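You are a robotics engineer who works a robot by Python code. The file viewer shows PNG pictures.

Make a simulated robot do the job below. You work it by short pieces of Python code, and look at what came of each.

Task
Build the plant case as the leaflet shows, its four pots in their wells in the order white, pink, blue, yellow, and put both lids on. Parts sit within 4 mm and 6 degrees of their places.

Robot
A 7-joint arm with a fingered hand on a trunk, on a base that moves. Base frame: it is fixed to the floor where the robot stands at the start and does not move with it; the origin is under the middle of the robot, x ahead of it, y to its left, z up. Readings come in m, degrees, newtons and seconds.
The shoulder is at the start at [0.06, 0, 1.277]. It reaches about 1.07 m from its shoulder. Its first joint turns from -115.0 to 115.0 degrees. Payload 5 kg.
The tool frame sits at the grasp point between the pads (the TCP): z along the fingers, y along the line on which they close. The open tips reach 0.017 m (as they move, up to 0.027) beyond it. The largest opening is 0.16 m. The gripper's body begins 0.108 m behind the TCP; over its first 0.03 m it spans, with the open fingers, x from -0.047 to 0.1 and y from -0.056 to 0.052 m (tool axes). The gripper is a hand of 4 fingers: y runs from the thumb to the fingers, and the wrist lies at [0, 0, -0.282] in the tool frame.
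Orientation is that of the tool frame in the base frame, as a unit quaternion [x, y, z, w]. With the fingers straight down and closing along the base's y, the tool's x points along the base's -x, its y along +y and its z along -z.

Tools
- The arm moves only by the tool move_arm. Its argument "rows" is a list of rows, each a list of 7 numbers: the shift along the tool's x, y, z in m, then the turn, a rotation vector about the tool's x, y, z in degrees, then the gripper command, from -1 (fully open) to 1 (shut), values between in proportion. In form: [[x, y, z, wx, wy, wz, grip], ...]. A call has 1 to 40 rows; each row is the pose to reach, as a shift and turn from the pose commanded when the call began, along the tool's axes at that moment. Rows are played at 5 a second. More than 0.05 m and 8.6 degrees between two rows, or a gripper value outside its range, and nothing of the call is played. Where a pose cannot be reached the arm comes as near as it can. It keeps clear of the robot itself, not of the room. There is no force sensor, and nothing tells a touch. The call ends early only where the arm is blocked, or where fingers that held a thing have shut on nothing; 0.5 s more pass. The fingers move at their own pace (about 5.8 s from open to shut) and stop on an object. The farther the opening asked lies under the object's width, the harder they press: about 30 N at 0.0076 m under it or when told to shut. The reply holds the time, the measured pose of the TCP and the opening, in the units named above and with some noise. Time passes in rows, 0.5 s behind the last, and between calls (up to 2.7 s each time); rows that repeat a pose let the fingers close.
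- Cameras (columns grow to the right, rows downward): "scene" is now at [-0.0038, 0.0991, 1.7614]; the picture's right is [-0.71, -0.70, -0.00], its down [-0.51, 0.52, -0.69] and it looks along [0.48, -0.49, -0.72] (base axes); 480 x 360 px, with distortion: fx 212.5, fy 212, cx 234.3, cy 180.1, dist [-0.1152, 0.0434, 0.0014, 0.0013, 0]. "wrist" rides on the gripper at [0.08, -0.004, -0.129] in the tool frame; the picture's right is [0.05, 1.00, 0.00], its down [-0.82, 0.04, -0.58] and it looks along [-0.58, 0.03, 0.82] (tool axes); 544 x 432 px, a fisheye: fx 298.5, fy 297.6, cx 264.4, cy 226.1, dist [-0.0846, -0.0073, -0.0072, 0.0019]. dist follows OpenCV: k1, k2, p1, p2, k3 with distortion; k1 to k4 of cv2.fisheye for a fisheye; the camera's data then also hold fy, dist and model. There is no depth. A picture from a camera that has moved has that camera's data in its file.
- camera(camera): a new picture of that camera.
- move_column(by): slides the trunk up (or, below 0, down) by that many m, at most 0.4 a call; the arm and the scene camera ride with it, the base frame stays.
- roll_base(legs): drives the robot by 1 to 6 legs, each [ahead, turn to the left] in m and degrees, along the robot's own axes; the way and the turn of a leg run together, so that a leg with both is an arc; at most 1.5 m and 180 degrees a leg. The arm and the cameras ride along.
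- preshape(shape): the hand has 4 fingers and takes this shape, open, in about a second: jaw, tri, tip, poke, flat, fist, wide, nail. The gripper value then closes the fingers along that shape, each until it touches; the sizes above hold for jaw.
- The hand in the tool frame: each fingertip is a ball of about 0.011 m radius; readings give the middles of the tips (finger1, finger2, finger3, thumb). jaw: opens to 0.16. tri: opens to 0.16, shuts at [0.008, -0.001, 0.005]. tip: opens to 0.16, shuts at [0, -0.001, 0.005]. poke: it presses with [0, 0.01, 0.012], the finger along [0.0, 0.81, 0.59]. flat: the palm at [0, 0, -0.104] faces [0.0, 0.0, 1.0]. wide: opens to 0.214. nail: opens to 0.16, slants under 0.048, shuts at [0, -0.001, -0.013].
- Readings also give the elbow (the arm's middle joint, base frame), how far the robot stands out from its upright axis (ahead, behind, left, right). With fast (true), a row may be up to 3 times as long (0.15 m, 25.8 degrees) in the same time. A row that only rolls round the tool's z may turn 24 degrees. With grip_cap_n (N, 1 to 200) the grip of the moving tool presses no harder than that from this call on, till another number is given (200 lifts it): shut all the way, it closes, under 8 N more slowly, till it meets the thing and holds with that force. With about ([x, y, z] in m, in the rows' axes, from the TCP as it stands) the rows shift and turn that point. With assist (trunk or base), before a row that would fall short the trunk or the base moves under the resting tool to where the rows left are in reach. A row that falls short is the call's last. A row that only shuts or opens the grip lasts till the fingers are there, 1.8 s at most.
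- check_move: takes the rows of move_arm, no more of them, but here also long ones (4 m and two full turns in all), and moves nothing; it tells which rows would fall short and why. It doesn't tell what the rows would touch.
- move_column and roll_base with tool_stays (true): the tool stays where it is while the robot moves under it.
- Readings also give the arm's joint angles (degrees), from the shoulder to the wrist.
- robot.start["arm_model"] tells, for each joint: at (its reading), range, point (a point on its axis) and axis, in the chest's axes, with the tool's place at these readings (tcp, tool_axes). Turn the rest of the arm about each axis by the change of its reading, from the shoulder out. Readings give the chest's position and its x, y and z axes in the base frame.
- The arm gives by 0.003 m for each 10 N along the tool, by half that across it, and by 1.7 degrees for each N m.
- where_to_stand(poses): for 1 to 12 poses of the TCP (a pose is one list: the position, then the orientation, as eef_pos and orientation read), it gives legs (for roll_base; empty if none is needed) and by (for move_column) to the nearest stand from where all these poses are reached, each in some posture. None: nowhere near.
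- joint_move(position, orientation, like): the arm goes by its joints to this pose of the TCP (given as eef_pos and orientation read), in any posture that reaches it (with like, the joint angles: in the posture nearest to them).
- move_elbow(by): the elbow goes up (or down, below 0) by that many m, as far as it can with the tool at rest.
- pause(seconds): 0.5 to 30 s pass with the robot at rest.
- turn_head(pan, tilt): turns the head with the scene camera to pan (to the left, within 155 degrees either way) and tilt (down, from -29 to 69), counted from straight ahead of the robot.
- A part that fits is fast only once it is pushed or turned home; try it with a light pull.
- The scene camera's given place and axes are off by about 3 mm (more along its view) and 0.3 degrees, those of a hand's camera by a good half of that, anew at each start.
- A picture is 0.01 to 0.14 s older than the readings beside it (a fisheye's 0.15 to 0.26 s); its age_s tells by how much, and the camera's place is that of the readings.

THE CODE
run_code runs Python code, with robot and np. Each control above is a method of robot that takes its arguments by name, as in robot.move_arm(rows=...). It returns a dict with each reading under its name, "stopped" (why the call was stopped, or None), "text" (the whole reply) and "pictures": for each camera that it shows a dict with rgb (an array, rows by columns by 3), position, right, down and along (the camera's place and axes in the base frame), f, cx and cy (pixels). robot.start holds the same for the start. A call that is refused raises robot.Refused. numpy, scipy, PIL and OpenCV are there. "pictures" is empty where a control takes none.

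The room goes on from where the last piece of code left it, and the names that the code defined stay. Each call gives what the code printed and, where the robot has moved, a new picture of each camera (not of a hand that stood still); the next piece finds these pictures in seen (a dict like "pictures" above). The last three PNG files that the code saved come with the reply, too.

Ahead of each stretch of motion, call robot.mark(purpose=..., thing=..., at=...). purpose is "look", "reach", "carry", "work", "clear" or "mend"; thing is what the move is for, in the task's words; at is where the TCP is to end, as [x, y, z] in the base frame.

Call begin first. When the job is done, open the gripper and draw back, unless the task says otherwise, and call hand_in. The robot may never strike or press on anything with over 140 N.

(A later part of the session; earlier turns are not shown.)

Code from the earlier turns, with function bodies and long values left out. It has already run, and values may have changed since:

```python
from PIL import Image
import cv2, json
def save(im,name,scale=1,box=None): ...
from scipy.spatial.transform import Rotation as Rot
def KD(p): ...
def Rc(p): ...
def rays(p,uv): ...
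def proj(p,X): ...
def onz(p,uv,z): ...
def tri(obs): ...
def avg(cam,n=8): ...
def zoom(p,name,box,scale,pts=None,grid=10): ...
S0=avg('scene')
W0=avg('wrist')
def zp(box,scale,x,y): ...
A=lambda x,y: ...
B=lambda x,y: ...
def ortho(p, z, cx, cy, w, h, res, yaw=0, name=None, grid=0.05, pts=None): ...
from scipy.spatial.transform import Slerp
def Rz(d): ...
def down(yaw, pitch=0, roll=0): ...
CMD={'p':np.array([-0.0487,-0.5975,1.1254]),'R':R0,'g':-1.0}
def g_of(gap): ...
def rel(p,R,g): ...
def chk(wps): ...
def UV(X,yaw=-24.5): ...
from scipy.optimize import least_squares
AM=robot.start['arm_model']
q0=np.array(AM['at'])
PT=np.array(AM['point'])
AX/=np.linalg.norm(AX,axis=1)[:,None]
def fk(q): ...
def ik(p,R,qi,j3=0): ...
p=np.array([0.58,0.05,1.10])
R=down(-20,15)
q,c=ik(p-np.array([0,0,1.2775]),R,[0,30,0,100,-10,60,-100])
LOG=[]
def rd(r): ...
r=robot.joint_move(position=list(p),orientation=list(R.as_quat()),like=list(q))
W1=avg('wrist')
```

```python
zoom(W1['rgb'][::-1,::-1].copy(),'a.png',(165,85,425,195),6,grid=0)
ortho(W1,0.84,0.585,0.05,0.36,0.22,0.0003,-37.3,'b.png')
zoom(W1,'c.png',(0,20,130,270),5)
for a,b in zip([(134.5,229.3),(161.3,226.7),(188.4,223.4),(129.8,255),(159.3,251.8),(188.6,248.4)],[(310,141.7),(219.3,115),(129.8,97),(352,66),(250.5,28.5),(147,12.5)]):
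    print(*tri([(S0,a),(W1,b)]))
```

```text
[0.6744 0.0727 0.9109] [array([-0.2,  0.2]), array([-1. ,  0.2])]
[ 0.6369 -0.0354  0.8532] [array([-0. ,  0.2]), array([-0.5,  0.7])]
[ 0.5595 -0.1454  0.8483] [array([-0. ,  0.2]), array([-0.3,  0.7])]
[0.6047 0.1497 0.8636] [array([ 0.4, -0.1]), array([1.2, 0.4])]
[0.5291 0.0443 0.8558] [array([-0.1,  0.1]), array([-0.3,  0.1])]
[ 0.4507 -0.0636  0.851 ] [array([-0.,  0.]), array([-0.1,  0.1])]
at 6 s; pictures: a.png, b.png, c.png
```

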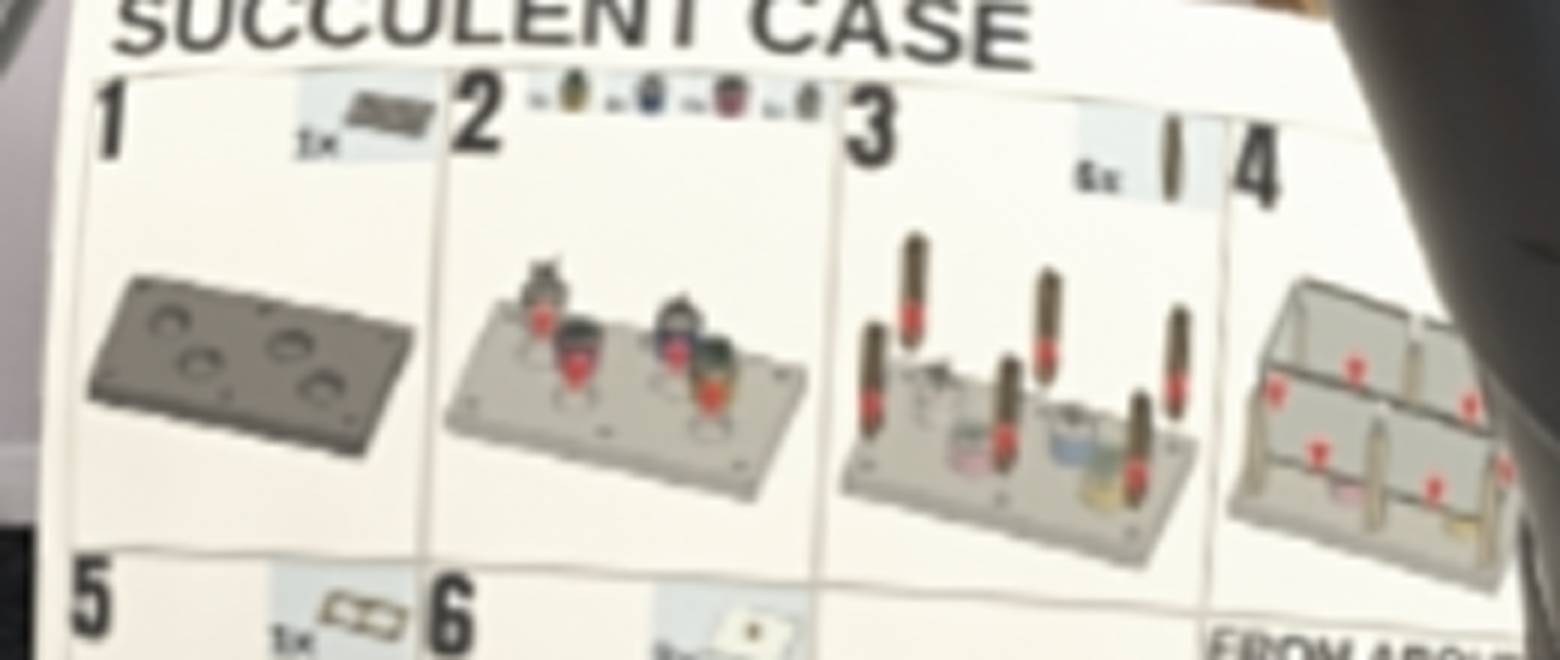

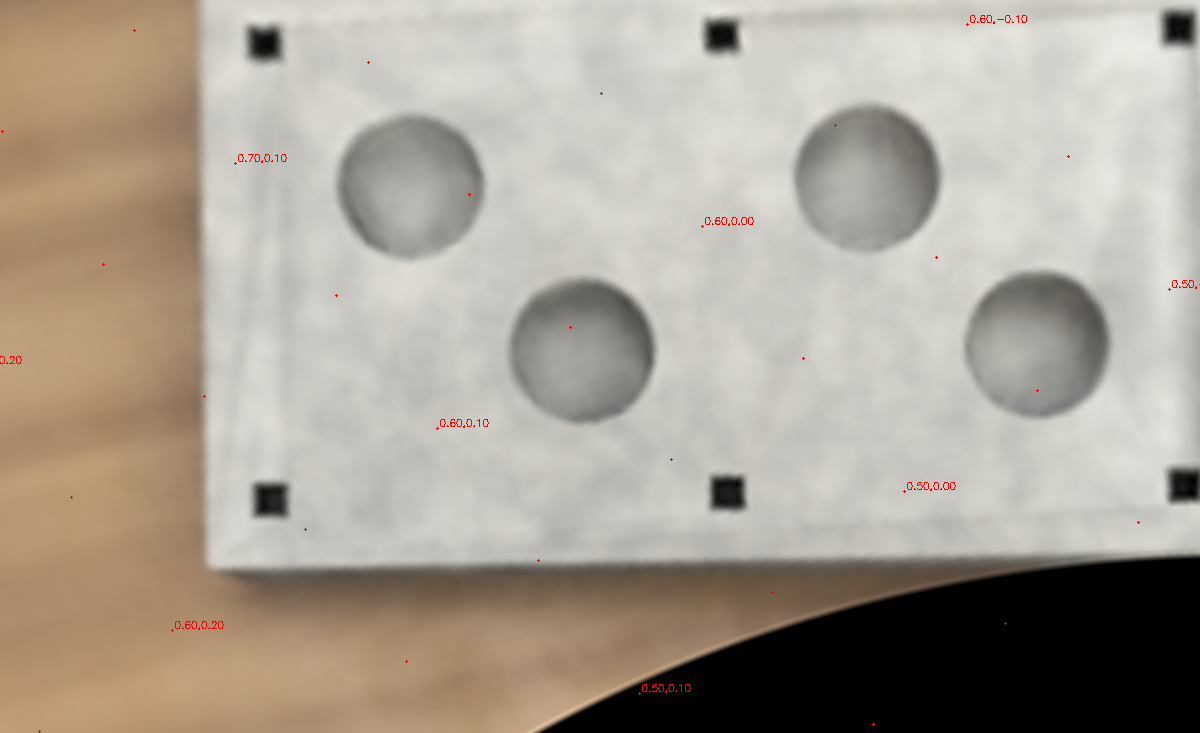

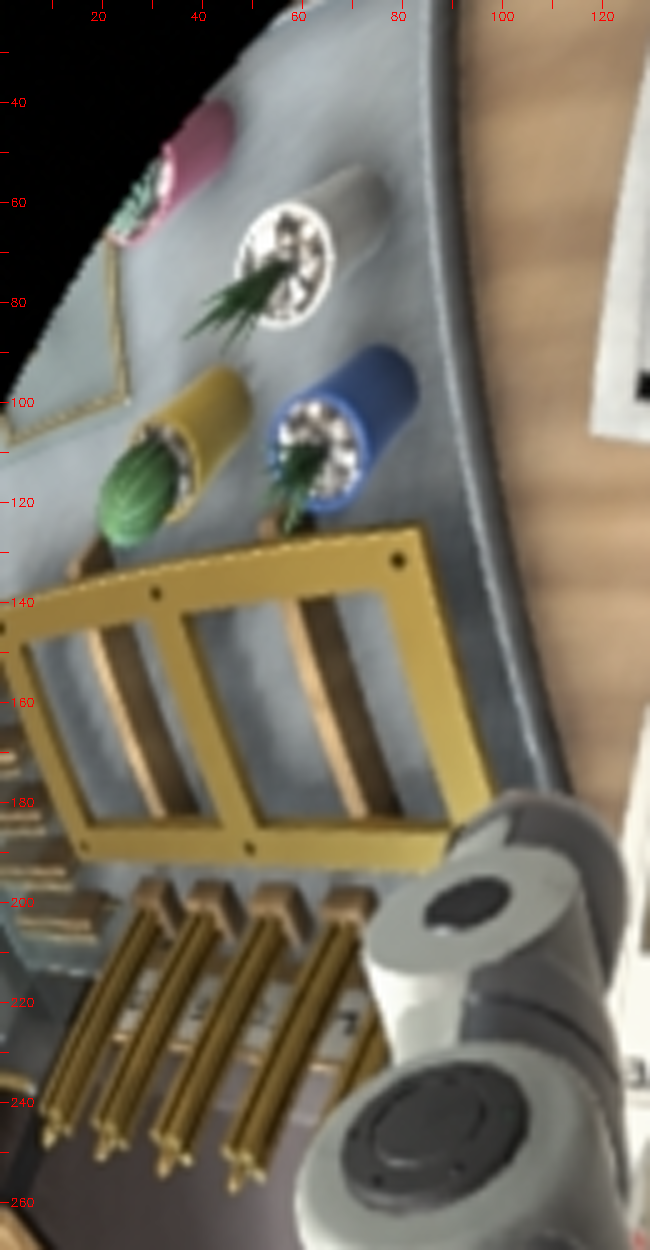

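```python
robot.mark(purpose='reach',thing='parts on the tray',at=list(Rz(-24.5).apply([0.627,-0.265,1.10])))
r=robot.roll_base(legs=[[-0.12,0],[0,-62],[0.188,20]])
print(r['text'])
W2=avg('wrist');S2=avg('scene');W2['r']=r
print(UV(r['robot x, y, heading'][:2]+[0]))
zoom(W2,'a.png',(60,0,500,300),3,grid=20)
```

```text
t: 11.9
eef_pos: [0.444, -0.5143, 1.101]
orientation: [0.523, 0.843, -0.068, 0.11]
finger_gap: 0.16
shape: jaw
fingertips: [[0.0301, 0.09, 0.0067], [-0.0005, 0.0894, 0.0065], [-0.0302, 0.09, 0.0054], [0.0001, -0.0915, 0.0033]]
joint angles: [-8.6, 18.5, 0.9, 118.3, -24.1, 36.0, -57.8]
elbow: [0.1641, -0.2854, 1.633]
trunk travel left (down, up): [-0.887, 0.103]
robot x, y, heading: [-0.0118, -0.1475, -43.7]
stands out: [0.656, 0.302, 0.345, 0.345]
chest position: [-0.0093, -0.1505, 1.2779]
chest axes: [[0.7239, -0.6899, 0.0003], [0.6899, 0.7239, 0.0], [-0.0002, 0.0002, 1.0]]
head pan, tilt: [-45.5, 46.3]
[[ 0.0504 -0.1391  0.    ]]
at 12 s; pictures: scene, wrist, a.png
```

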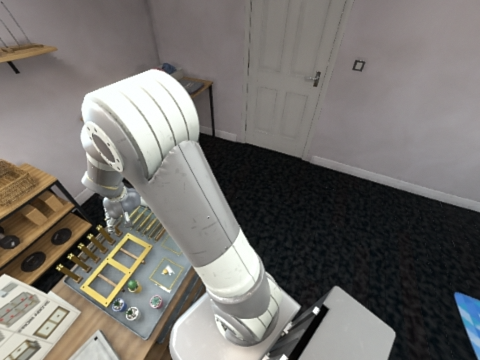

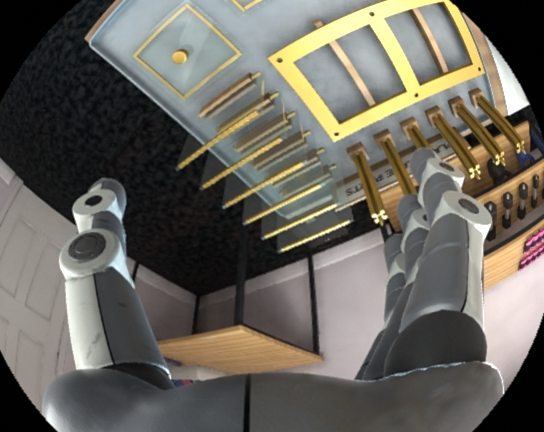

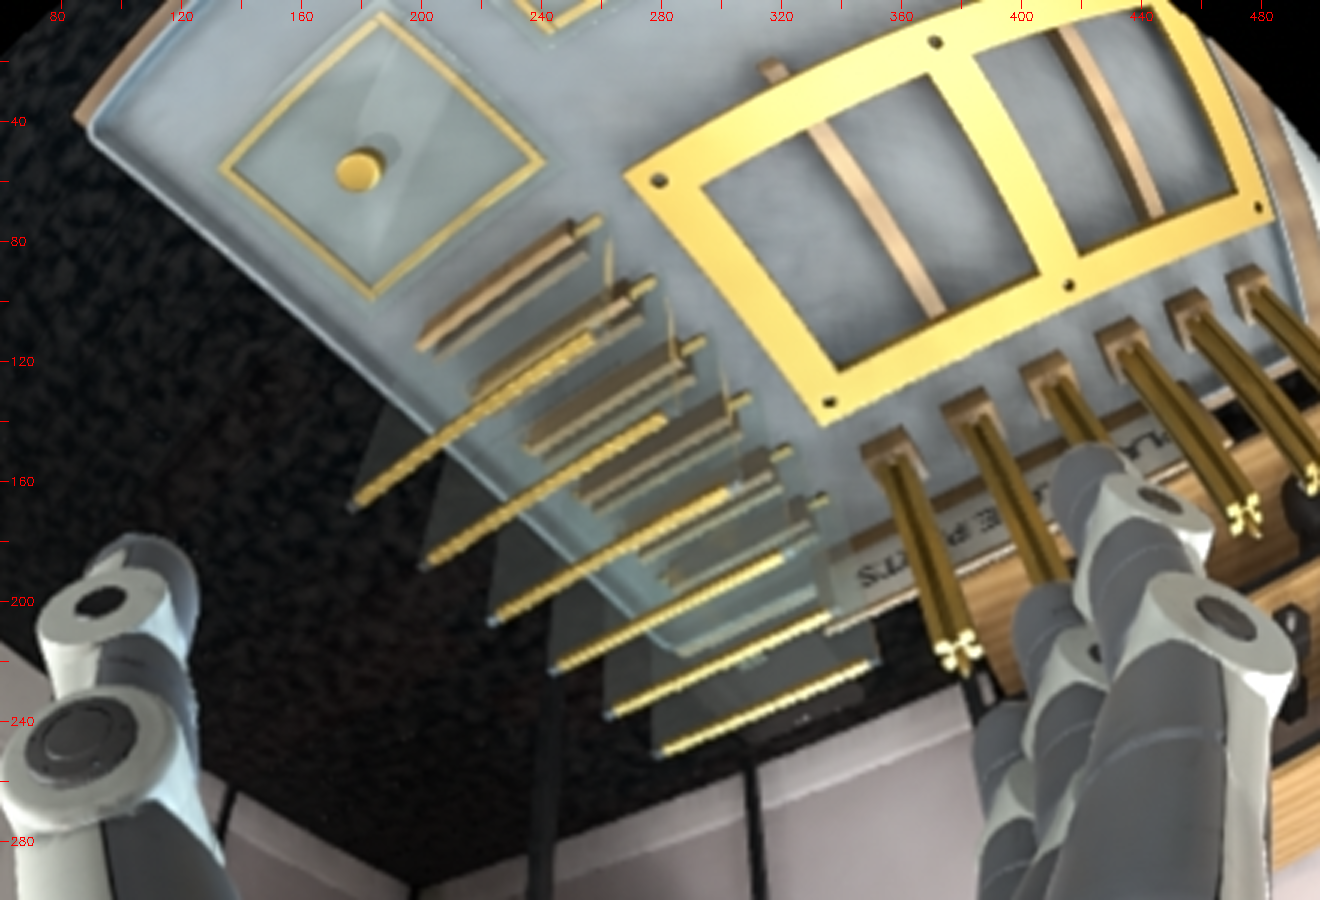

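```python
W0['r']=robot.start
for W in (W0,W1,W2):
    r=W['r'];R=Rot.from_quat(r['orientation']);print(R.inv().apply(W['position']-r['eef_pos']),(R.inv()*Rot.from_matrix(Rc(W))).as_rotvec(degrees=True))
    a,b,_=fk(r['joint angles']);C=Rot.from_matrix(np.array(r['chest axes']).T);a=C.apply(a)+r['chest position'];b=C*b
    print('  fk',b.inv().apply(W['position']-a),(b.inv()*Rot.from_matrix(Rc(W))).as_rotvec(degrees=True))
def blob(p,uv,rad=4,dark=True,ch=None):
    g=p['rgbf'].mean(2) if ch is None else p['rgbf']@np.array(ch,float)
    c=np.array(uv,float)
    for it in range(6):
        x0,y0=int(round(c[0])),int(round(c[1]));R=int(rad+2)
        ys,xs=np.mgrid[max(y0-R,0):min(y0+R+1,g.shape[0]),max(x0-R,0):min(x0+R+1,g.shape[1])]
        w=g[ys,xs];d=np.hypot(xs-c[0],ys-c[1]);bg=np.median(w[(d>rad-1)&(d<rad+.7)])
        w=(bg-w) if dark else (w-bg);w=w*(d<=rad);w=np.clip(w-0.25*w.max(),0,None)
        c=np.array([(w*xs).sum(),(w*ys).sum()])/w.sum()
    return c
FH={}
for n,uv in dict(fr=(279.3,59.7),fm=(371.5,13.5),br=(336,133.5),bm=(416,94.5),bl=(479,68.7)).items(): FH.setdefault(n,[]).append((W2,blob(W2,uv,4)))
for n,uv in dict(fl=(79.3,131.4),fm=(30.7,138.2),br=(16.3,188.8),bm=(49.5,189.3)).items(): FH.setdefault(n,[]).append((W1,blob(W1,uv,2.7)))
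for n,uv in dict(fr=(292.5,331.6),fm=(336.7,342)).items(): FH.setdefault(n,[]).append((W0,blob(W0,uv,2.3)))
for n,o in FH.items():
    if len(o)>1: print(n,*tri(o))
zoom(W2,'a.png',(330,70,540,240),7)
zoom(W2,'b.png',(160,60,370,260),6)
zoom(S2,'c.png',(40,200,200,360),7)
```

```text
[ 0.0799 -0.0033 -0.1274] [-28.0855 -26.742   83.9742]
  fk [ 0.0805 -0.0044 -0.1277] [-28.074  -26.7178  84.0266]
[ 0.0811 -0.0044 -0.1293] [-28.2001 -26.6829  83.9456]
  fk [ 0.0796 -0.0057 -0.128 ] [-27.9957 -26.724   83.9066]
[ 0.0821 -0.0046 -0.128 ] [-28.1357 -26.8807  84.0843]
  fk [ 0.0824 -0.0058 -0.1285] [-28.155  -26.7594  84.0802]
fr [ 0.4541 -0.5045  0.8553] [array([-0. ,  0.3]), array([ 0.1, -0.1])]
fm [ 0.5093 -0.3808  0.8561] [array([0.6, 1.1]), array([ 0. , -1.1]), array([0.1, 0.2])]
br [ 0.5685 -0.5505  0.8742] [array([0.4, 0.5]), array([-0.1, -0.4])]
bm [ 0.6333 -0.4338  0.8561] [array([0.8, 0.9]), array([-0.1, -0.8])]
at 12 s; pictures: a.png, b.png, c.png
```

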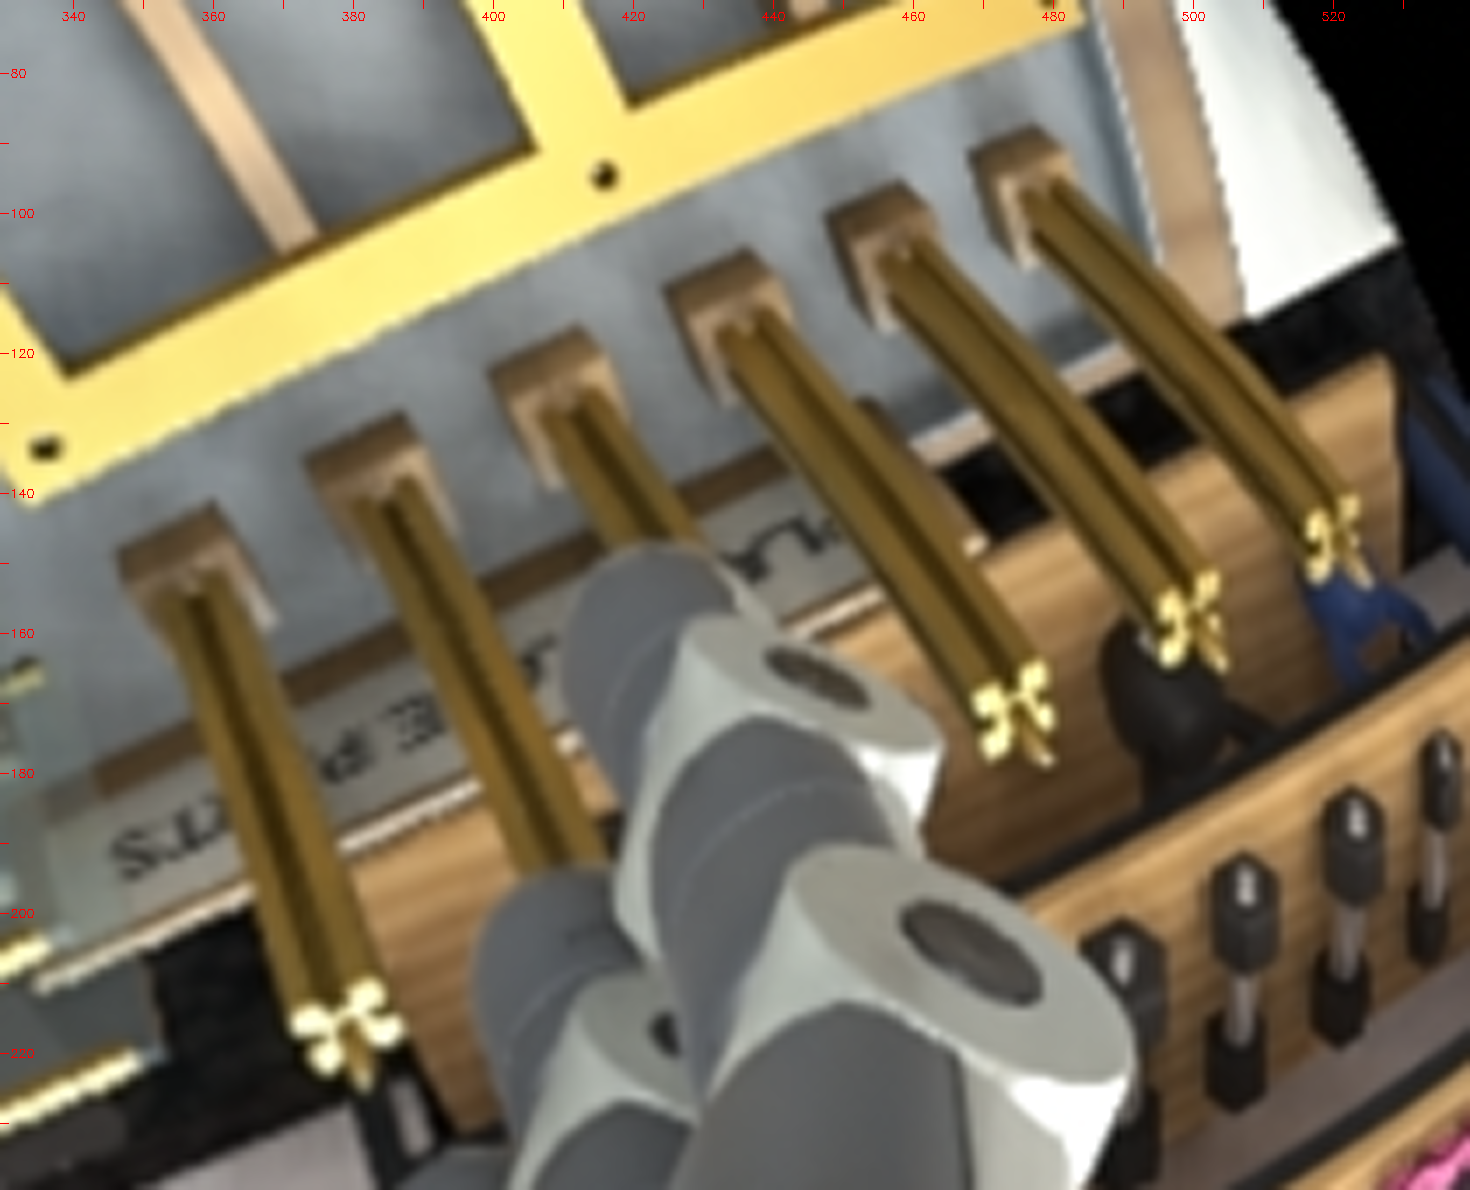

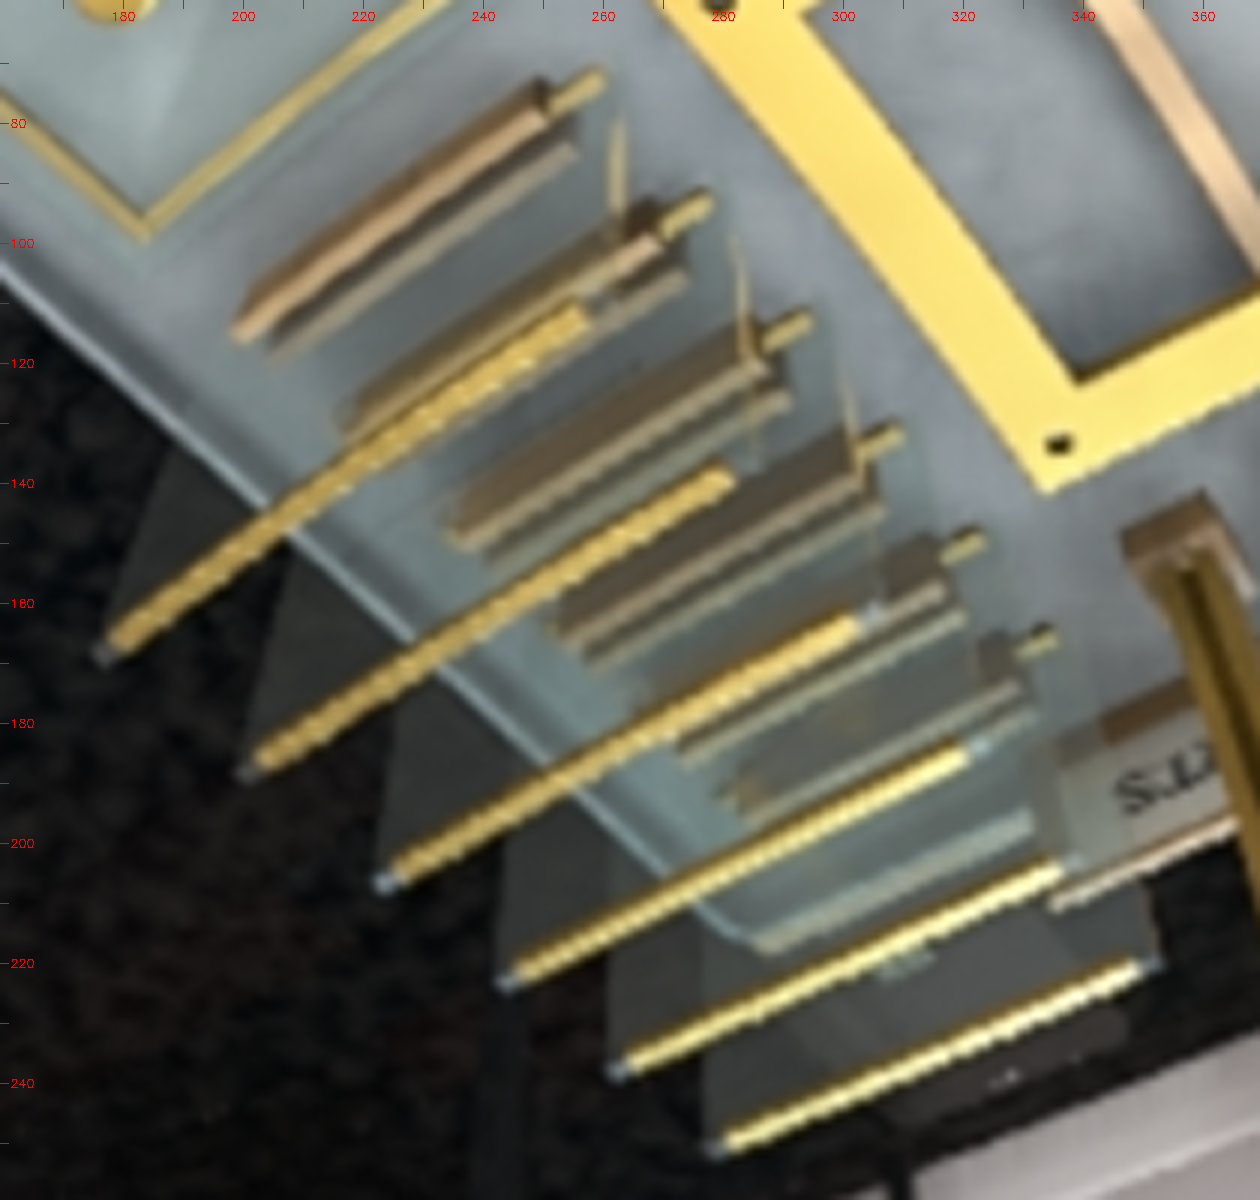

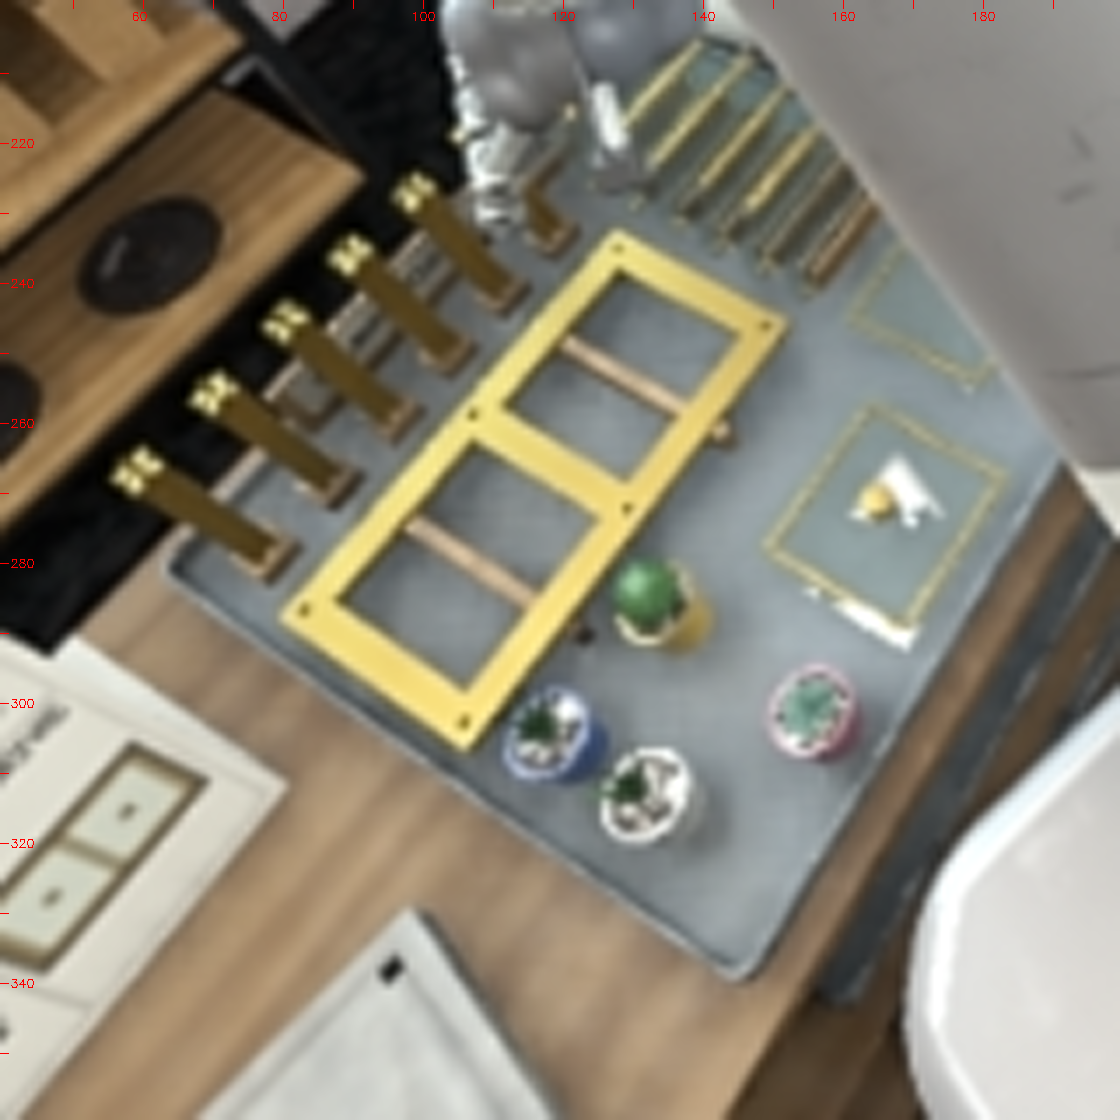

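```python
C=lambda x,y:zp((0,20),5,x,y);D=lambda x,y:zp((40,200),7,x,y)
POT={}
for n,a,c,d in [('white',A(367,729),C(285,264),D(645,794)),('blue',A(333,647),C(318,452),D(548,734)),('yellow',A(458,605),C(160,472),D(652,603)),('pink',A(516,766),C(138,195),D(812,711))]:
    X,e=tri([(S0,a),(W1,c),(S2,d)]);POT[n]=X;print(n,X,UV(X),e)
def circ(c,r,n=40):
    t=np.linspace(0,2*np.pi,n,endpoint=False);return np.array(c)+np.c_[r*np.cos(t),r*np.sin(t),0*t]
def draw(p,name,box,scale,lines=(),pts=None,grid=10,col=(255,0,255)):
    zoom(p,name,box,scale,None if pts is None else proj(p,pts),grid)
    a=np.array(Image.open(name))
    for L in lines:
        uv=(proj(p,L)-box[:2]+.5)*scale
        cv2.polylines(a,[np.round((uv-.5)*16).astype(np.int32)],len(L)>2,col,1,cv2.LINE_AA,4)
    Image.fromarray(a).save(name)
L=[]
for n,X in POT.items(): L+=[circ([X[0],X[1],0.875],0.0225),circ([X[0],X[1],0.826],0.019)]
draw(W1,'a.png',(0,30,110,140),9,L)
```

```text
white [ 0.4461 -0.2274  0.8663] [[ 0.5002 -0.0219  0.8663]] [array([ 0.1, -0.1]), array([-0.2,  0.7]), array([0.2, 0.3])]
blue [ 0.5108 -0.2549  0.8634] [[ 0.5705 -0.0201  0.8634]] [array([-0.2, -0.6]), array([ 0.3, -0.5]), array([0.6, 0.2])]
yellow [ 0.4724 -0.3276  0.8684] [[ 0.5657 -0.1022  0.8684]] [array([-0.3,  0.1]), array([-0.2,  0.8]), array([ 0.5, -0.1])]
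pink [ 0.3662 -0.2749  0.8644] [[ 0.4473 -0.0982  0.8644]] [array([ 0. , -0.4]), array([ 0.6, -1.2]), array([ 0., -0.])]
at 12 s; pictures: a.png
```

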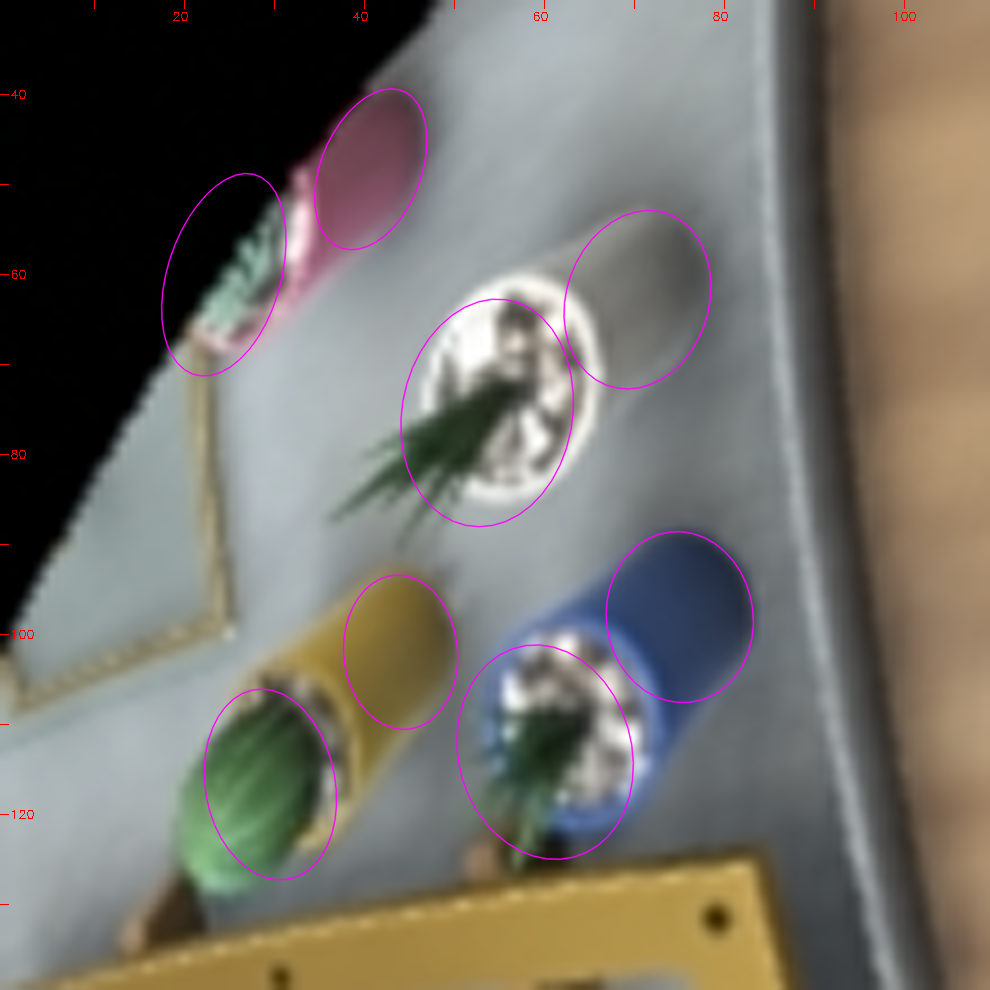

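```python
TY=-24.5
def XY(u,v,z): return Rz(TY).apply([u,v,z])
MT=np.array([0.0802,-0.0041,-0.1287]);MR=Rot.from_rotvec([-28.12,-26.76,84.0],degrees=True)
def toolpose(W):
    R=Rot.from_matrix(Rc(W))*MR.inv();return W['position']-R.apply(MT),R
VIEWS=[W0,W1,W2];ST={'g':-1.0,'r':r}
def now(): return toolpose(robot.camera(camera='wrist')['pictures']['wrist'])
def view(tag='',n=6):
    W=avg('wrist',n);W['r']=ST['r'];W['tag']=tag;VIEWS.append(W);return W
def plan(p0,R_0,wps,blend=0.04,acc=0.012,wmax=8.0):
    # wps: dicts p,R,v (m per row),g ; returns poses per row
    P=[np.array(p0,float)]+[np.array(w['p'],float) for w in wps];Rs=[R_0]
    for w in wps: Rs.append(w['R'] if w.get('R') is not None else Rs[-1])
    V=[w.get('v',0.045) for w in wps];k=0.045/wmax
    L=np.array([max(np.linalg.norm(P[i+1]-P[i]),k*np.degrees((Rs[i].inv()*Rs[i+1]).magnitude()),1e-5) for i in range(len(wps))])
    S=np.r_[0,np.cumsum(L)];sl=Slerp(S,Rot.concatenate(Rs));P=np.array(P)
    lin=lambda s:np.array([np.interp(s,S,P[:,j]) for j in range(3)])
    def at(s):
        s=min(max(s,0),S[-1])
        for i in range(1,len(S)-1):
            b=min(wps[i-1].get('b',blend),L[i-1]*.5,L[i]*.5)
            if b>0 and abs(s-S[i])<b:
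                t=(s-S[i]+b)/(2*b);w=[(1-t)**2,2*t*(1-t),t*t];ss=[S[i]-b,S[i],S[i]+b]
                rv=sum(a*(Rs[i].inv()*sl(x)).as_rotvec() for a,x in zip(w,ss))
                return sum(a*lin(x) for a,x in zip(w,ss)),Rs[i]*Rot.from_rotvec(rv)
        return lin(s),sl(s)
    ss=np.linspace(0,S[-1],1500);ds=ss[1];seg=np.clip(np.searchsorted(S,ss,'right')-1,0,len(L)-1)
    v=np.array(V)[seg].astype(float);v[0]=min(v[0],0.003);v[-1]=min(v[-1],0.003)
    for i in range(1,len(v)): v[i]=min(v[i],np.sqrt(v[i-1]**2+2*acc*ds))
    for i in range(len(v)-2,-1,-1): v[i]=min(v[i],np.sqrt(v[i+1]**2+2*acc*ds))
    T=np.r_[0,np.cumsum(ds/(.5*(v[1:]+v[:-1])))];n=int(np.ceil(T[-1]));out=[]
    G=[];g=ST['g']
    for w in wps: g=w.get('g',g);G.append(g)
    for t in np.linspace(0,T[-1],n+1)[1:]:
        s=np.interp(t,T,ss);i=int(np.clip(np.searchsorted(S,s-1e-9,'right')-1,0,len(L)-1));out.append((*at(s),G[i]))
    return out
def torows(p0,R_0,poses): return [[float(x) for x in list(R_0.inv().apply(p-p0))+list((R_0.inv()*R).as_rotvec(degrees=True))+[g]] for p,R,g in poses]
def report(r,tp=None,tR=None):
    p,R=now();s='t %.1f tcp %s gap %.4f'%(r['t'],p,r['finger_gap'])
    if tp is not None: s+=' err mm %s deg %s'%(np.round((p-tp)*1000,1),np.round((R*tR.inv()).as_rotvec(degrees=True),2))
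    print(s,'J',r['joint angles'],'chest z',r['chest position'][2],'STOP %s'%r['stopped'] if r['stopped'] else '')
    if r['stopped'] or 'short' in r['text']: print(r['text'])
def go(wps,check=True,start=None,pk={},**kw):
    p0,R_0=now() if start is None else start
    poses=plan(p0,R_0,wps,**pk)
    if check and len(poses)>8:
        t=robot.check_move(rows=torows(p0,R_0,poses if len(poses)<=40 else poses[::2]+poses[-1:]))['text']
        if 'would fall short' in t: print(t);raise RuntimeError('short')
    while poses:
        part,poses=poses[:40],poses[40:]
        r=robot.move_arm(rows=torows(p0,R_0,part),**kw);p0,R_0,ST['g']=part[-1];ST['r']=r;ST['cmd']=(p0,R_0)
        if 'wrist' in r['pictures']: LOG.append((r['eef_pos'],r['orientation'],r['pictures']['wrist']['position'],Rc(r['pictures']['wrist'])))
        if r['stopped']: break
    report(r,p0,R_0)
    if r['stopped']: raise RuntimeError(r['stopped'])
    return r
def grip(g,n=1,**kw):
    r=robot.move_arm(rows=[[0,0,0,0,0,0,float(g)]]*n,**kw);ST['g']=float(g);ST['r']=r;report(r);print('  tips',r['fingertips']);return r
pg=np.array([POT['white'][0],POT['white'][1],0.95])
robot.mark(purpose='reach',thing='white pot',at=[pg[0],pg[1],0.858])
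r=robot.preshape(shape='tip');print(r['fingertips'],r['finger_gap'])
r=go([dict(p=pg+[0,0,0.04],R=down(TY),g=g_of(0.075)),dict(p=pg)])
print(r['fingertips'])
W3=view('above white')
```

```text
[[0.03, 0.1218, -0.0118], [-0.0005, 0.0894, 0.0065], [-0.0303, 0.1226, -0.0127], [-0.0001, -0.0931, 0.0037]] 0.16
t 15.4 tcp [ 0.4465 -0.2274  0.9486] gap 0.0740 err mm [ 0.4 -0.  -1.4] deg [ 0.12  0.23 -0.02] J [-25.9, 32.9, 14.0, 127.1, -27.0, 25.8, -58.8] chest z 1.2779 
[[0.0299, 0.1252, -0.0151], [0.0002, 0.0481, 0.0069], [-0.03, 0.1237, -0.0132], [0.0001, -0.0498, 0.0038]]
at 15 s; pictures: scene, wrist
```

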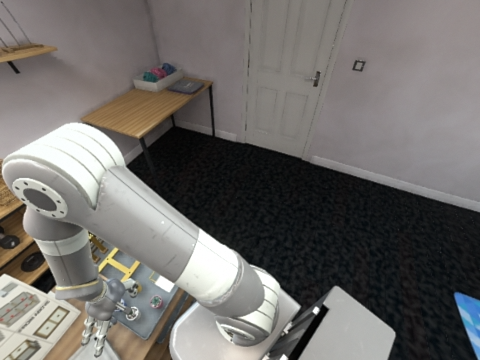

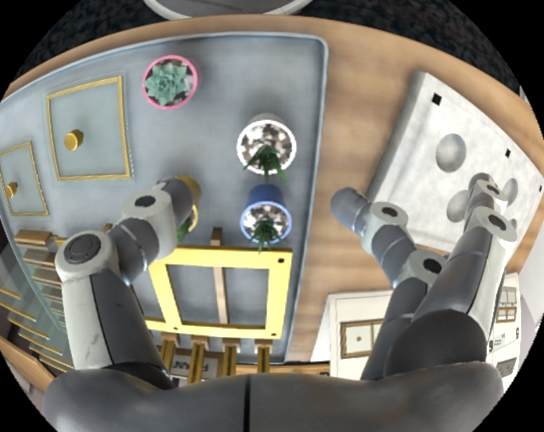

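```python
from scipy.ndimage import map_coordinates
CAL=np.zeros(6)  # mount correction: shift (tool axes, m), rotvec (tool axes, deg)
def cal(W,c=None):
    c=CAL if c is None else c
    if W['model']!='fisheye': return W
    Rm=Rc(W);Rt=Rm@MR.inv().as_matrix();Q=dict(W);Q['position']=W['position']+Rt@c[:3]
    Rn=Rot.from_rotvec(Rt@c[3:6],degrees=True).as_matrix()@Rm;Q['right'],Q['down'],Q['along']=Rn.T;return Q
HN={'fl':(-.5,1),'fm':(-.5,0),'fr':(-.5,-1),'bl':(.5,1),'bm':(.5,0),'br':(.5,-1)}
PL=np.array([0.585,0.005,0.849,-36.3]);FR=np.array([0.571,-0.408,0.856,-24.3]);SP=0.135
def loc(P,b,a,z=0): return P[:3]+Rz(P[3]).apply([b,a,z])
def hole(P,n,d=None): d=SP if d is None else d;return loc(P,HN[n][0]*d,HN[n][1]*d)
OBS=[]
for n,o in FH.items():
    for W,uv in o: OBS.append(('F',n,W,uv))
for n,uv in zip(['bl','bm','br','fl','fm','fr'],[(310,141.7),(219.3,115),(129.8,97),(352,66),(250.5,28.5),(147,12.5)]): OBS.append(('P',n,W1,blob(W1,uv,7)))
for n,uv,rad in [('fr',(436.5,99),9),('fm',(507.5,153),6.5)]: OBS.append(('P',n,W3,blob(W3,uv,rad)))
for n,uv,rad in [('fl',(281,261),5),('bl',(275,335),3.3),('bm',(176,329),3.3)]: OBS.append(('F',n,W3,blob(W3,uv,rad)))
def bundle(show=True):
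    global CAL,PL,FR,SP
    def f(x):
        cs={};e=[]
        for k,n,W,uv in OBS:
            if id(W) not in cs: cs[id(W)]=cal(W,x[:6])
            e+=list((proj(cs[id(W)],hole(x[6:10] if k=='P' else x[10:14],n,x[14]))[0]-uv)/0.25)
        return np.r_[e,x[:3]/0.002,x[3:6]/0.2]
    s=least_squares(f,np.r_[CAL,PL,FR,SP],x_scale=[.001]*3+[.1]*3+([.001]*3+[.1])*2+[.001],loss='soft_l1',f_scale=2)
    x=s.x;CAL,PL,FR,SP=x[:6],x[6:10],x[10:14],x[14];sd=np.sqrt(np.diag(np.linalg.inv(s.jac.T@s.jac)))
    print('CAL',CAL,sd[:6]);print('PL',PL,sd[6:10]);print('FR',FR,sd[10:14],'SP',round(SP,5),round(sd[14],5))
    e=s.fun[:-6].reshape(-1,2)*.25;print('rms',e.std(),len(e))
    if show:
        for o,ee in zip(OBS,e): print(o[0],o[1],[i for i,V in enumerate(VIEWS) if V is o[2]],np.round(ee,2),end=' | ')
bundle()
L=[]
for n,X in POT.items(): L+=[circ([X[0],X[1],0.866],0.0225),circ([X[0],X[1],0.824],0.019)]
draw(cal(W3),'a.png',(130,45,320,275),5,L,[hole(FR,n) for n in HN])
```

```text
CAL [ 0.0035  0.0026 -0.0075 -0.2409 -0.2961 -0.069 ] [0.001  0.0008 0.0019 0.0477 0.0775 0.0678]
PL [  0.583    0.0086   0.8547 -36.3604] [0.0009 0.001  0.0021 0.0967]
FR [  0.5711  -0.4017   0.8639 -23.2452] [0.0006 0.0013 0.0023 0.0928] SP 0.13448 0.00019
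rms 0.7629375100843276 22
F fr [2] [0.28 0.2 ] | F fr [0] [ 0.23 -0.  ] | F fm [2] [-0.2   0.12] | F fm [1] [-0.17 -0.23] | F fm [0] [-0.03 -0.65] | F br [2] [ 0.32 -0.2 ] | F br [1] [ 4.52 -1.27] | F bm [2] [-0.24 -0.15] | F bm [1] [-0.22 -0.25] | F bl [2] [-0.37 -0.15] | F fl [1] [-0.02 -0.31] | P bl [1] [0.08 0.18] | P bm [1] [0.13 0.17] | P br [1] [-0.05  0.06] | P fl [1] [0.12 0.15] | P fm [1] [0.08 0.08] | P fr [1] [-0.19 -0.1 ] | P fr [3] [-0.06 -0.1 ] | P fm [3] [-0.22 -0.36] | F fl [3] [-0.02  0.68] | F bl [3] [0.18 0.48] | F bm [3] [-0.34  1.12] |
at 15 s; pictures: a.png
```

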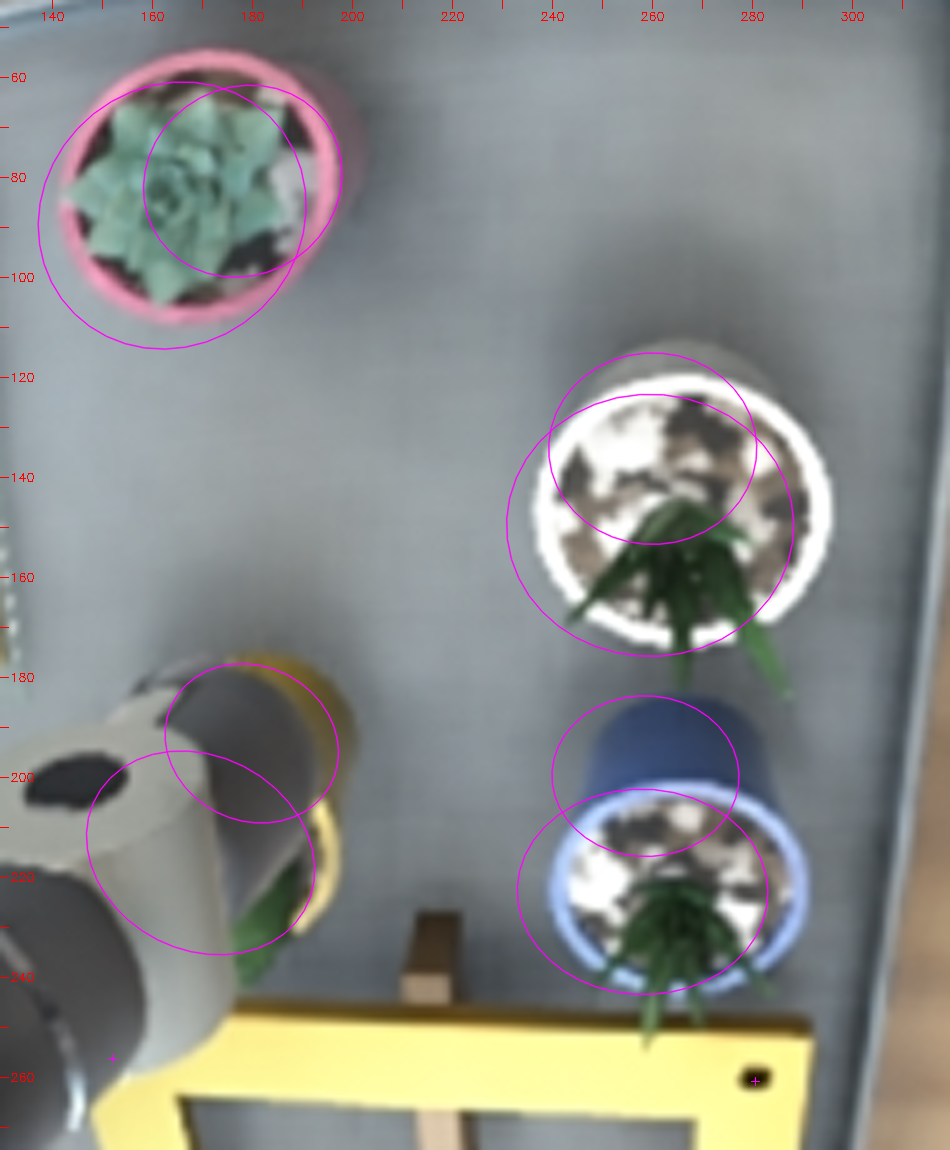

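```python
CAL=np.zeros(6)
print(LOG[-1][2],W3['position'],seen['wrist']['position'],robot.camera(camera='wrist')['pictures']['wrist']['position'])
print(LOG[-1][3][:,2],W3['along'],seen['wrist']['along'])
def sphere(W,c,r,n=40):
    d=c-W['position'];D_=np.linalg.norm(d);d/=D_;a=np.cross(d,[1,0,0.1]);a/=np.linalg.norm(a);b=np.cross(d,a);t=np.linspace(0,2*np.pi,n,endpoint=False)
    return c-d*r*r/D_+r*np.sqrt(1-(r/D_)**2)*(np.outer(np.cos(t),a)+np.outer(np.sin(t),b))
def tips(W):
    p,R=toolpose(W);return p+R.apply(W['r']['fingertips'])
draw(W3,'a.png',(130,150,410,260),5,[sphere(W3,c,0.011) for c in tips(W3)],tips(W3))
draw(W1,'b.png',(70,130,490,280),3.5,[sphere(W1,c,0.011) for c in tips(W1)],tips(W1))
print([o[3] for o in OBS if o[2] is W1 and o[0]=='F'])
```

```text
Traceback (most recent call last):
  File "code16", line 3, in <module>
    print(LOG[-1][2],W3['position'],seen['wrist']['position'],robot.camera(camera='wrist')['pictures']['wrist']['position'])
          ~~~^^^^
IndexError: list index out of range
at 15 s; pictures: none, as the robot has not moved
```

```python
print(r['pictures'].keys())
print(W3['position'],seen['wrist']['position'],robot.camera(camera='wrist')['pictures']['wrist']['position'])
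print(W3['along'],seen['wrist']['along'])
def sphere(W,c,r,n=40):
    d=c-W['position'];D_=np.linalg.norm(d);d/=D_;a=np.cross(d,[1,0,0.1]);a/=np.linalg.norm(a);b=np.cross(d,a);t=np.linspace(0,2*np.pi,n,endpoint=False)
    return c-d*r*r/D_+r*np.sqrt(1-(r/D_)**2)*(np.outer(np.cos(t),a)+np.outer(np.sin(t),b))
def tips(W):
    p,R=toolpose(W);return p+R.apply(W['r']['fingertips'])
draw(W3,'a.png',(130,150,410,260),5,[sphere(W3,c,0.011) for c in tips(W3)],tips(W3))
draw(W1,'b.png',(70,130,490,280),3.5,[sphere(W1,c,0.011) for c in tips(W1)],tips(W1))
print([o[3] for o in OBS if o[2] is W1 and o[0]=='F'])
print(r['eef_pos'],toolpose(W3)[0])
```

```text
dict_keys([])
[ 0.3724 -0.1981  1.0777] [ 0.3724 -0.1981  1.0777] [ 0.3724 -0.1981  1.0777]
[ 0.5338 -0.211  -0.8189] [ 0.5338 -0.2109 -0.8189]
[array([ 30.6454, 138.2105]), array([ 11.447 , 189.8148]), array([ 49.4491, 189.2217]), array([ 79.1278, 131.6419])]
[0.4468, -0.2286, 0.9503] [ 0.4465 -0.2274  0.9486]
at 15 s; pictures: a.png, b.png
```

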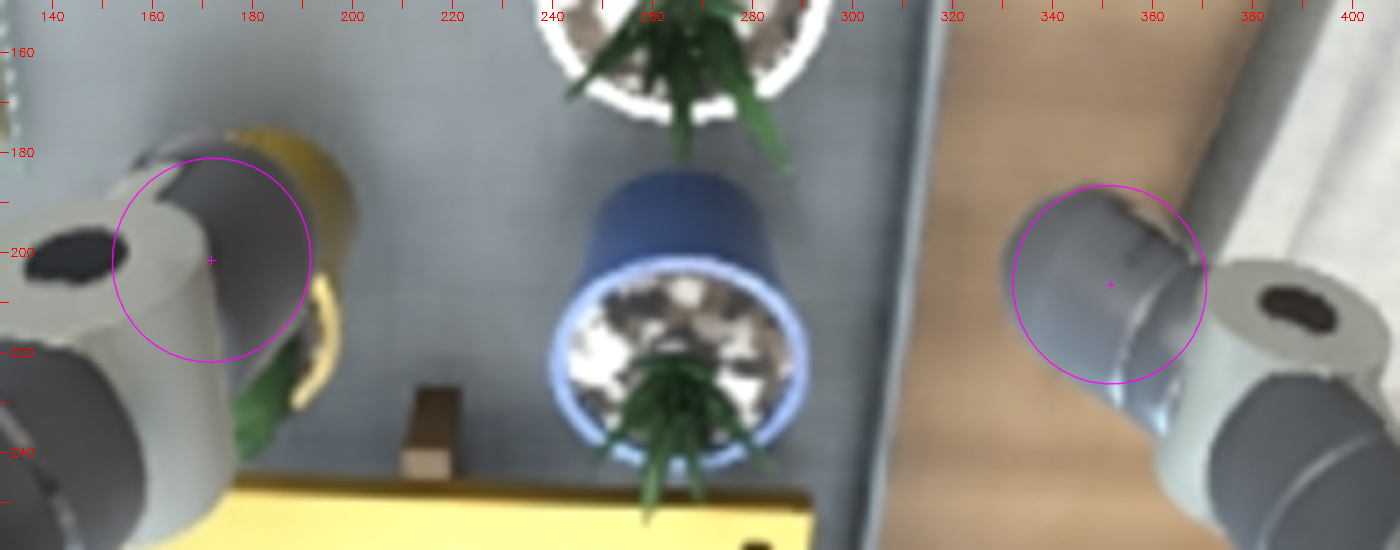

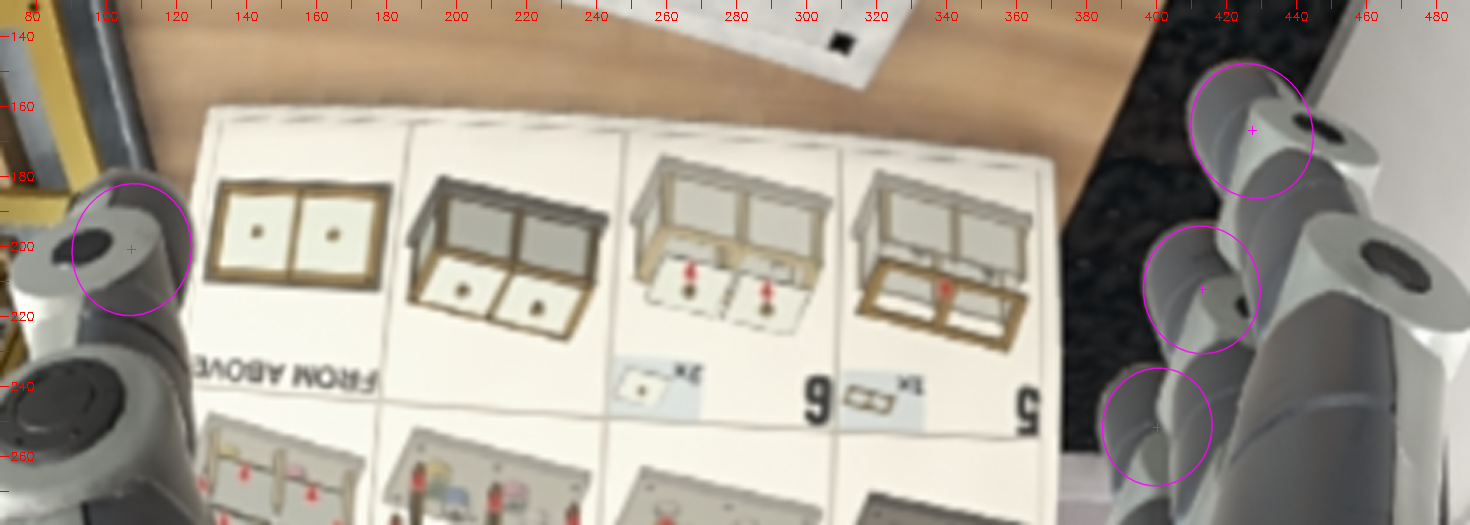

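```python
OBS=[o for o in OBS if not(o[2] is W1 and o[0]=='F' and o[1]=='br')]
def shift(W,d):
    Q=dict(W);R=Rot.from_rotvec(d[3:],degrees=True).as_matrix();Q['position']=W['position']+d[:3];Q['right'],Q['down'],Q['along']=(R@Rc(W)).T;return Q
ODO=np.zeros(3)
def odo(W,o=None):
    o=ODO if o is None else o
    Q=dict(W);R=Rz(o[2]).as_matrix();c=np.array([0.55,-0.2,0]);Q['position']=R@(W['position']-c)+c+[o[0],o[1],0];Q['right'],Q['down'],Q['along']=(R@Rc(W)).T;return Q
def vi(W): return [i for i,V in enumerate(VIEWS) if V is W][0]
def bundle(show=True,sp=0.0002,sr=0.02):
    global CAL,PL,FR,SP,ODO
    ids=sorted(set(vi(o[2]) for o in OBS));grp={i:[o for o in OBS if o[2] is VIEWS[i]] for i in ids}
    def f(x):
        e=[];H={(k,n):hole(x[6:10] if k=='P' else x[10:14],n,x[14]) for k in 'PF' for n in HN}
        for j,i in enumerate(ids):
            W=shift(cal(VIEWS[i],x[:6]),x[18+6*j:24+6*j])
            if i<2: W=odo(W,x[15:18])
            e+=list(((proj(W,[H[o[0],o[1]] for o in grp[i]])-[o[3] for o in grp[i]])/0.25).ravel())
        return np.r_[e,x[:3]/0.0015,x[3:6]/0.2,x[15:17]/0.01,x[17]/1,(x[18:].reshape(-1,6)/([sp]*3+[sr]*3)).ravel()]
    s=least_squares(f,np.r_[CAL,PL,FR,SP,ODO,np.zeros(6*len(ids))],x_scale='jac',loss='soft_l1',f_scale=2)
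    x=s.x;CAL,PL,FR,SP,ODO=x[:6],x[6:10],x[10:14],x[14],x[15:18];sd=np.sqrt(np.diag(np.linalg.inv(s.jac.T@s.jac)))
    print('CAL',CAL,sd[:6]);print('PL',PL,sd[6:10]);print('FR',FR,sd[10:14],'SP',round(SP,5),round(sd[14],5),'ODO',ODO)
    e=s.fun[:2*len(OBS)].reshape(-1,2)*.25;print('rms',e.std(),len(e),'cost',s.cost)
    if show:
        k=0
        for j,i in enumerate(ids):
            print(i,np.round(x[18+6*j:24+6*j]*([1000]*3+[1]*3),2),end=' ')
            for o in grp[i]: print(o[0],o[1],np.round(e[k],1),end=' ');k+=1
            print()
bundle()
L=[]
for n,X in POT.items(): L+=[circ([X[0],X[1],0.866],0.0225),circ([X[0],X[1],0.824],0.019)]
draw(cal(W3),'a.png',(130,45,320,275),5,L,[hole(FR,n) for n in HN])
```

```text
CAL [ 0.0032  0.     -0.0002 -0.0489 -0.2369  0.0596] [0.0013 0.001  0.0014 0.0704 0.0906 0.079 ]
PL [  0.5833   0.0059   0.8457 -36.7189] [0.0016 0.0012 0.0017 0.1349]
FR [  0.5689  -0.4053   0.856  -23.4744] [0.0011 0.0012 0.0017 0.1082] SP 0.13487 0.00024 ODO [-0.0013  0.0021 -0.2723]
rms 0.17059559401701901 21 cost 13.517633511702545
0 [-0.02 -0.02 -0.04 -0.    0.01 -0.  ] F fr [-0.1  0.1] F fm [-0.  -0.4] 
1 [ 0.02  0.03 -0.14  0.01  0.    0.  ] F fm [ 0.1 -0.1] F bm [ 0.1 -0.1] F fl [ 0.1 -0.2] P bl [0.  0.1] P bm [0.1 0.1] P br [ 0.2 -0. ] P fl [-0.1 -0. ] P fm [-0.1  0.1] P fr [-0.1  0. ] 
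2 [-0.03 -0.02 -0.07 -0.    0.    0.  ] F fr [0.1 0. ] F fm [-0.2  0. ] F br [ 0.2 -0.1] F bm [-0.1 -0. ] F bl [-0.1  0.1] 
3 [ 0.03  0.02  0.32 -0.01 -0.01  0.  ] P fr [ 0.2 -0.2] P fm [-0.1 -0. ] F fl [0.1 0.1] F bl [0.1 0.2] F bm [-0.5  0.5]
at 15 s; pictures: a.png
```

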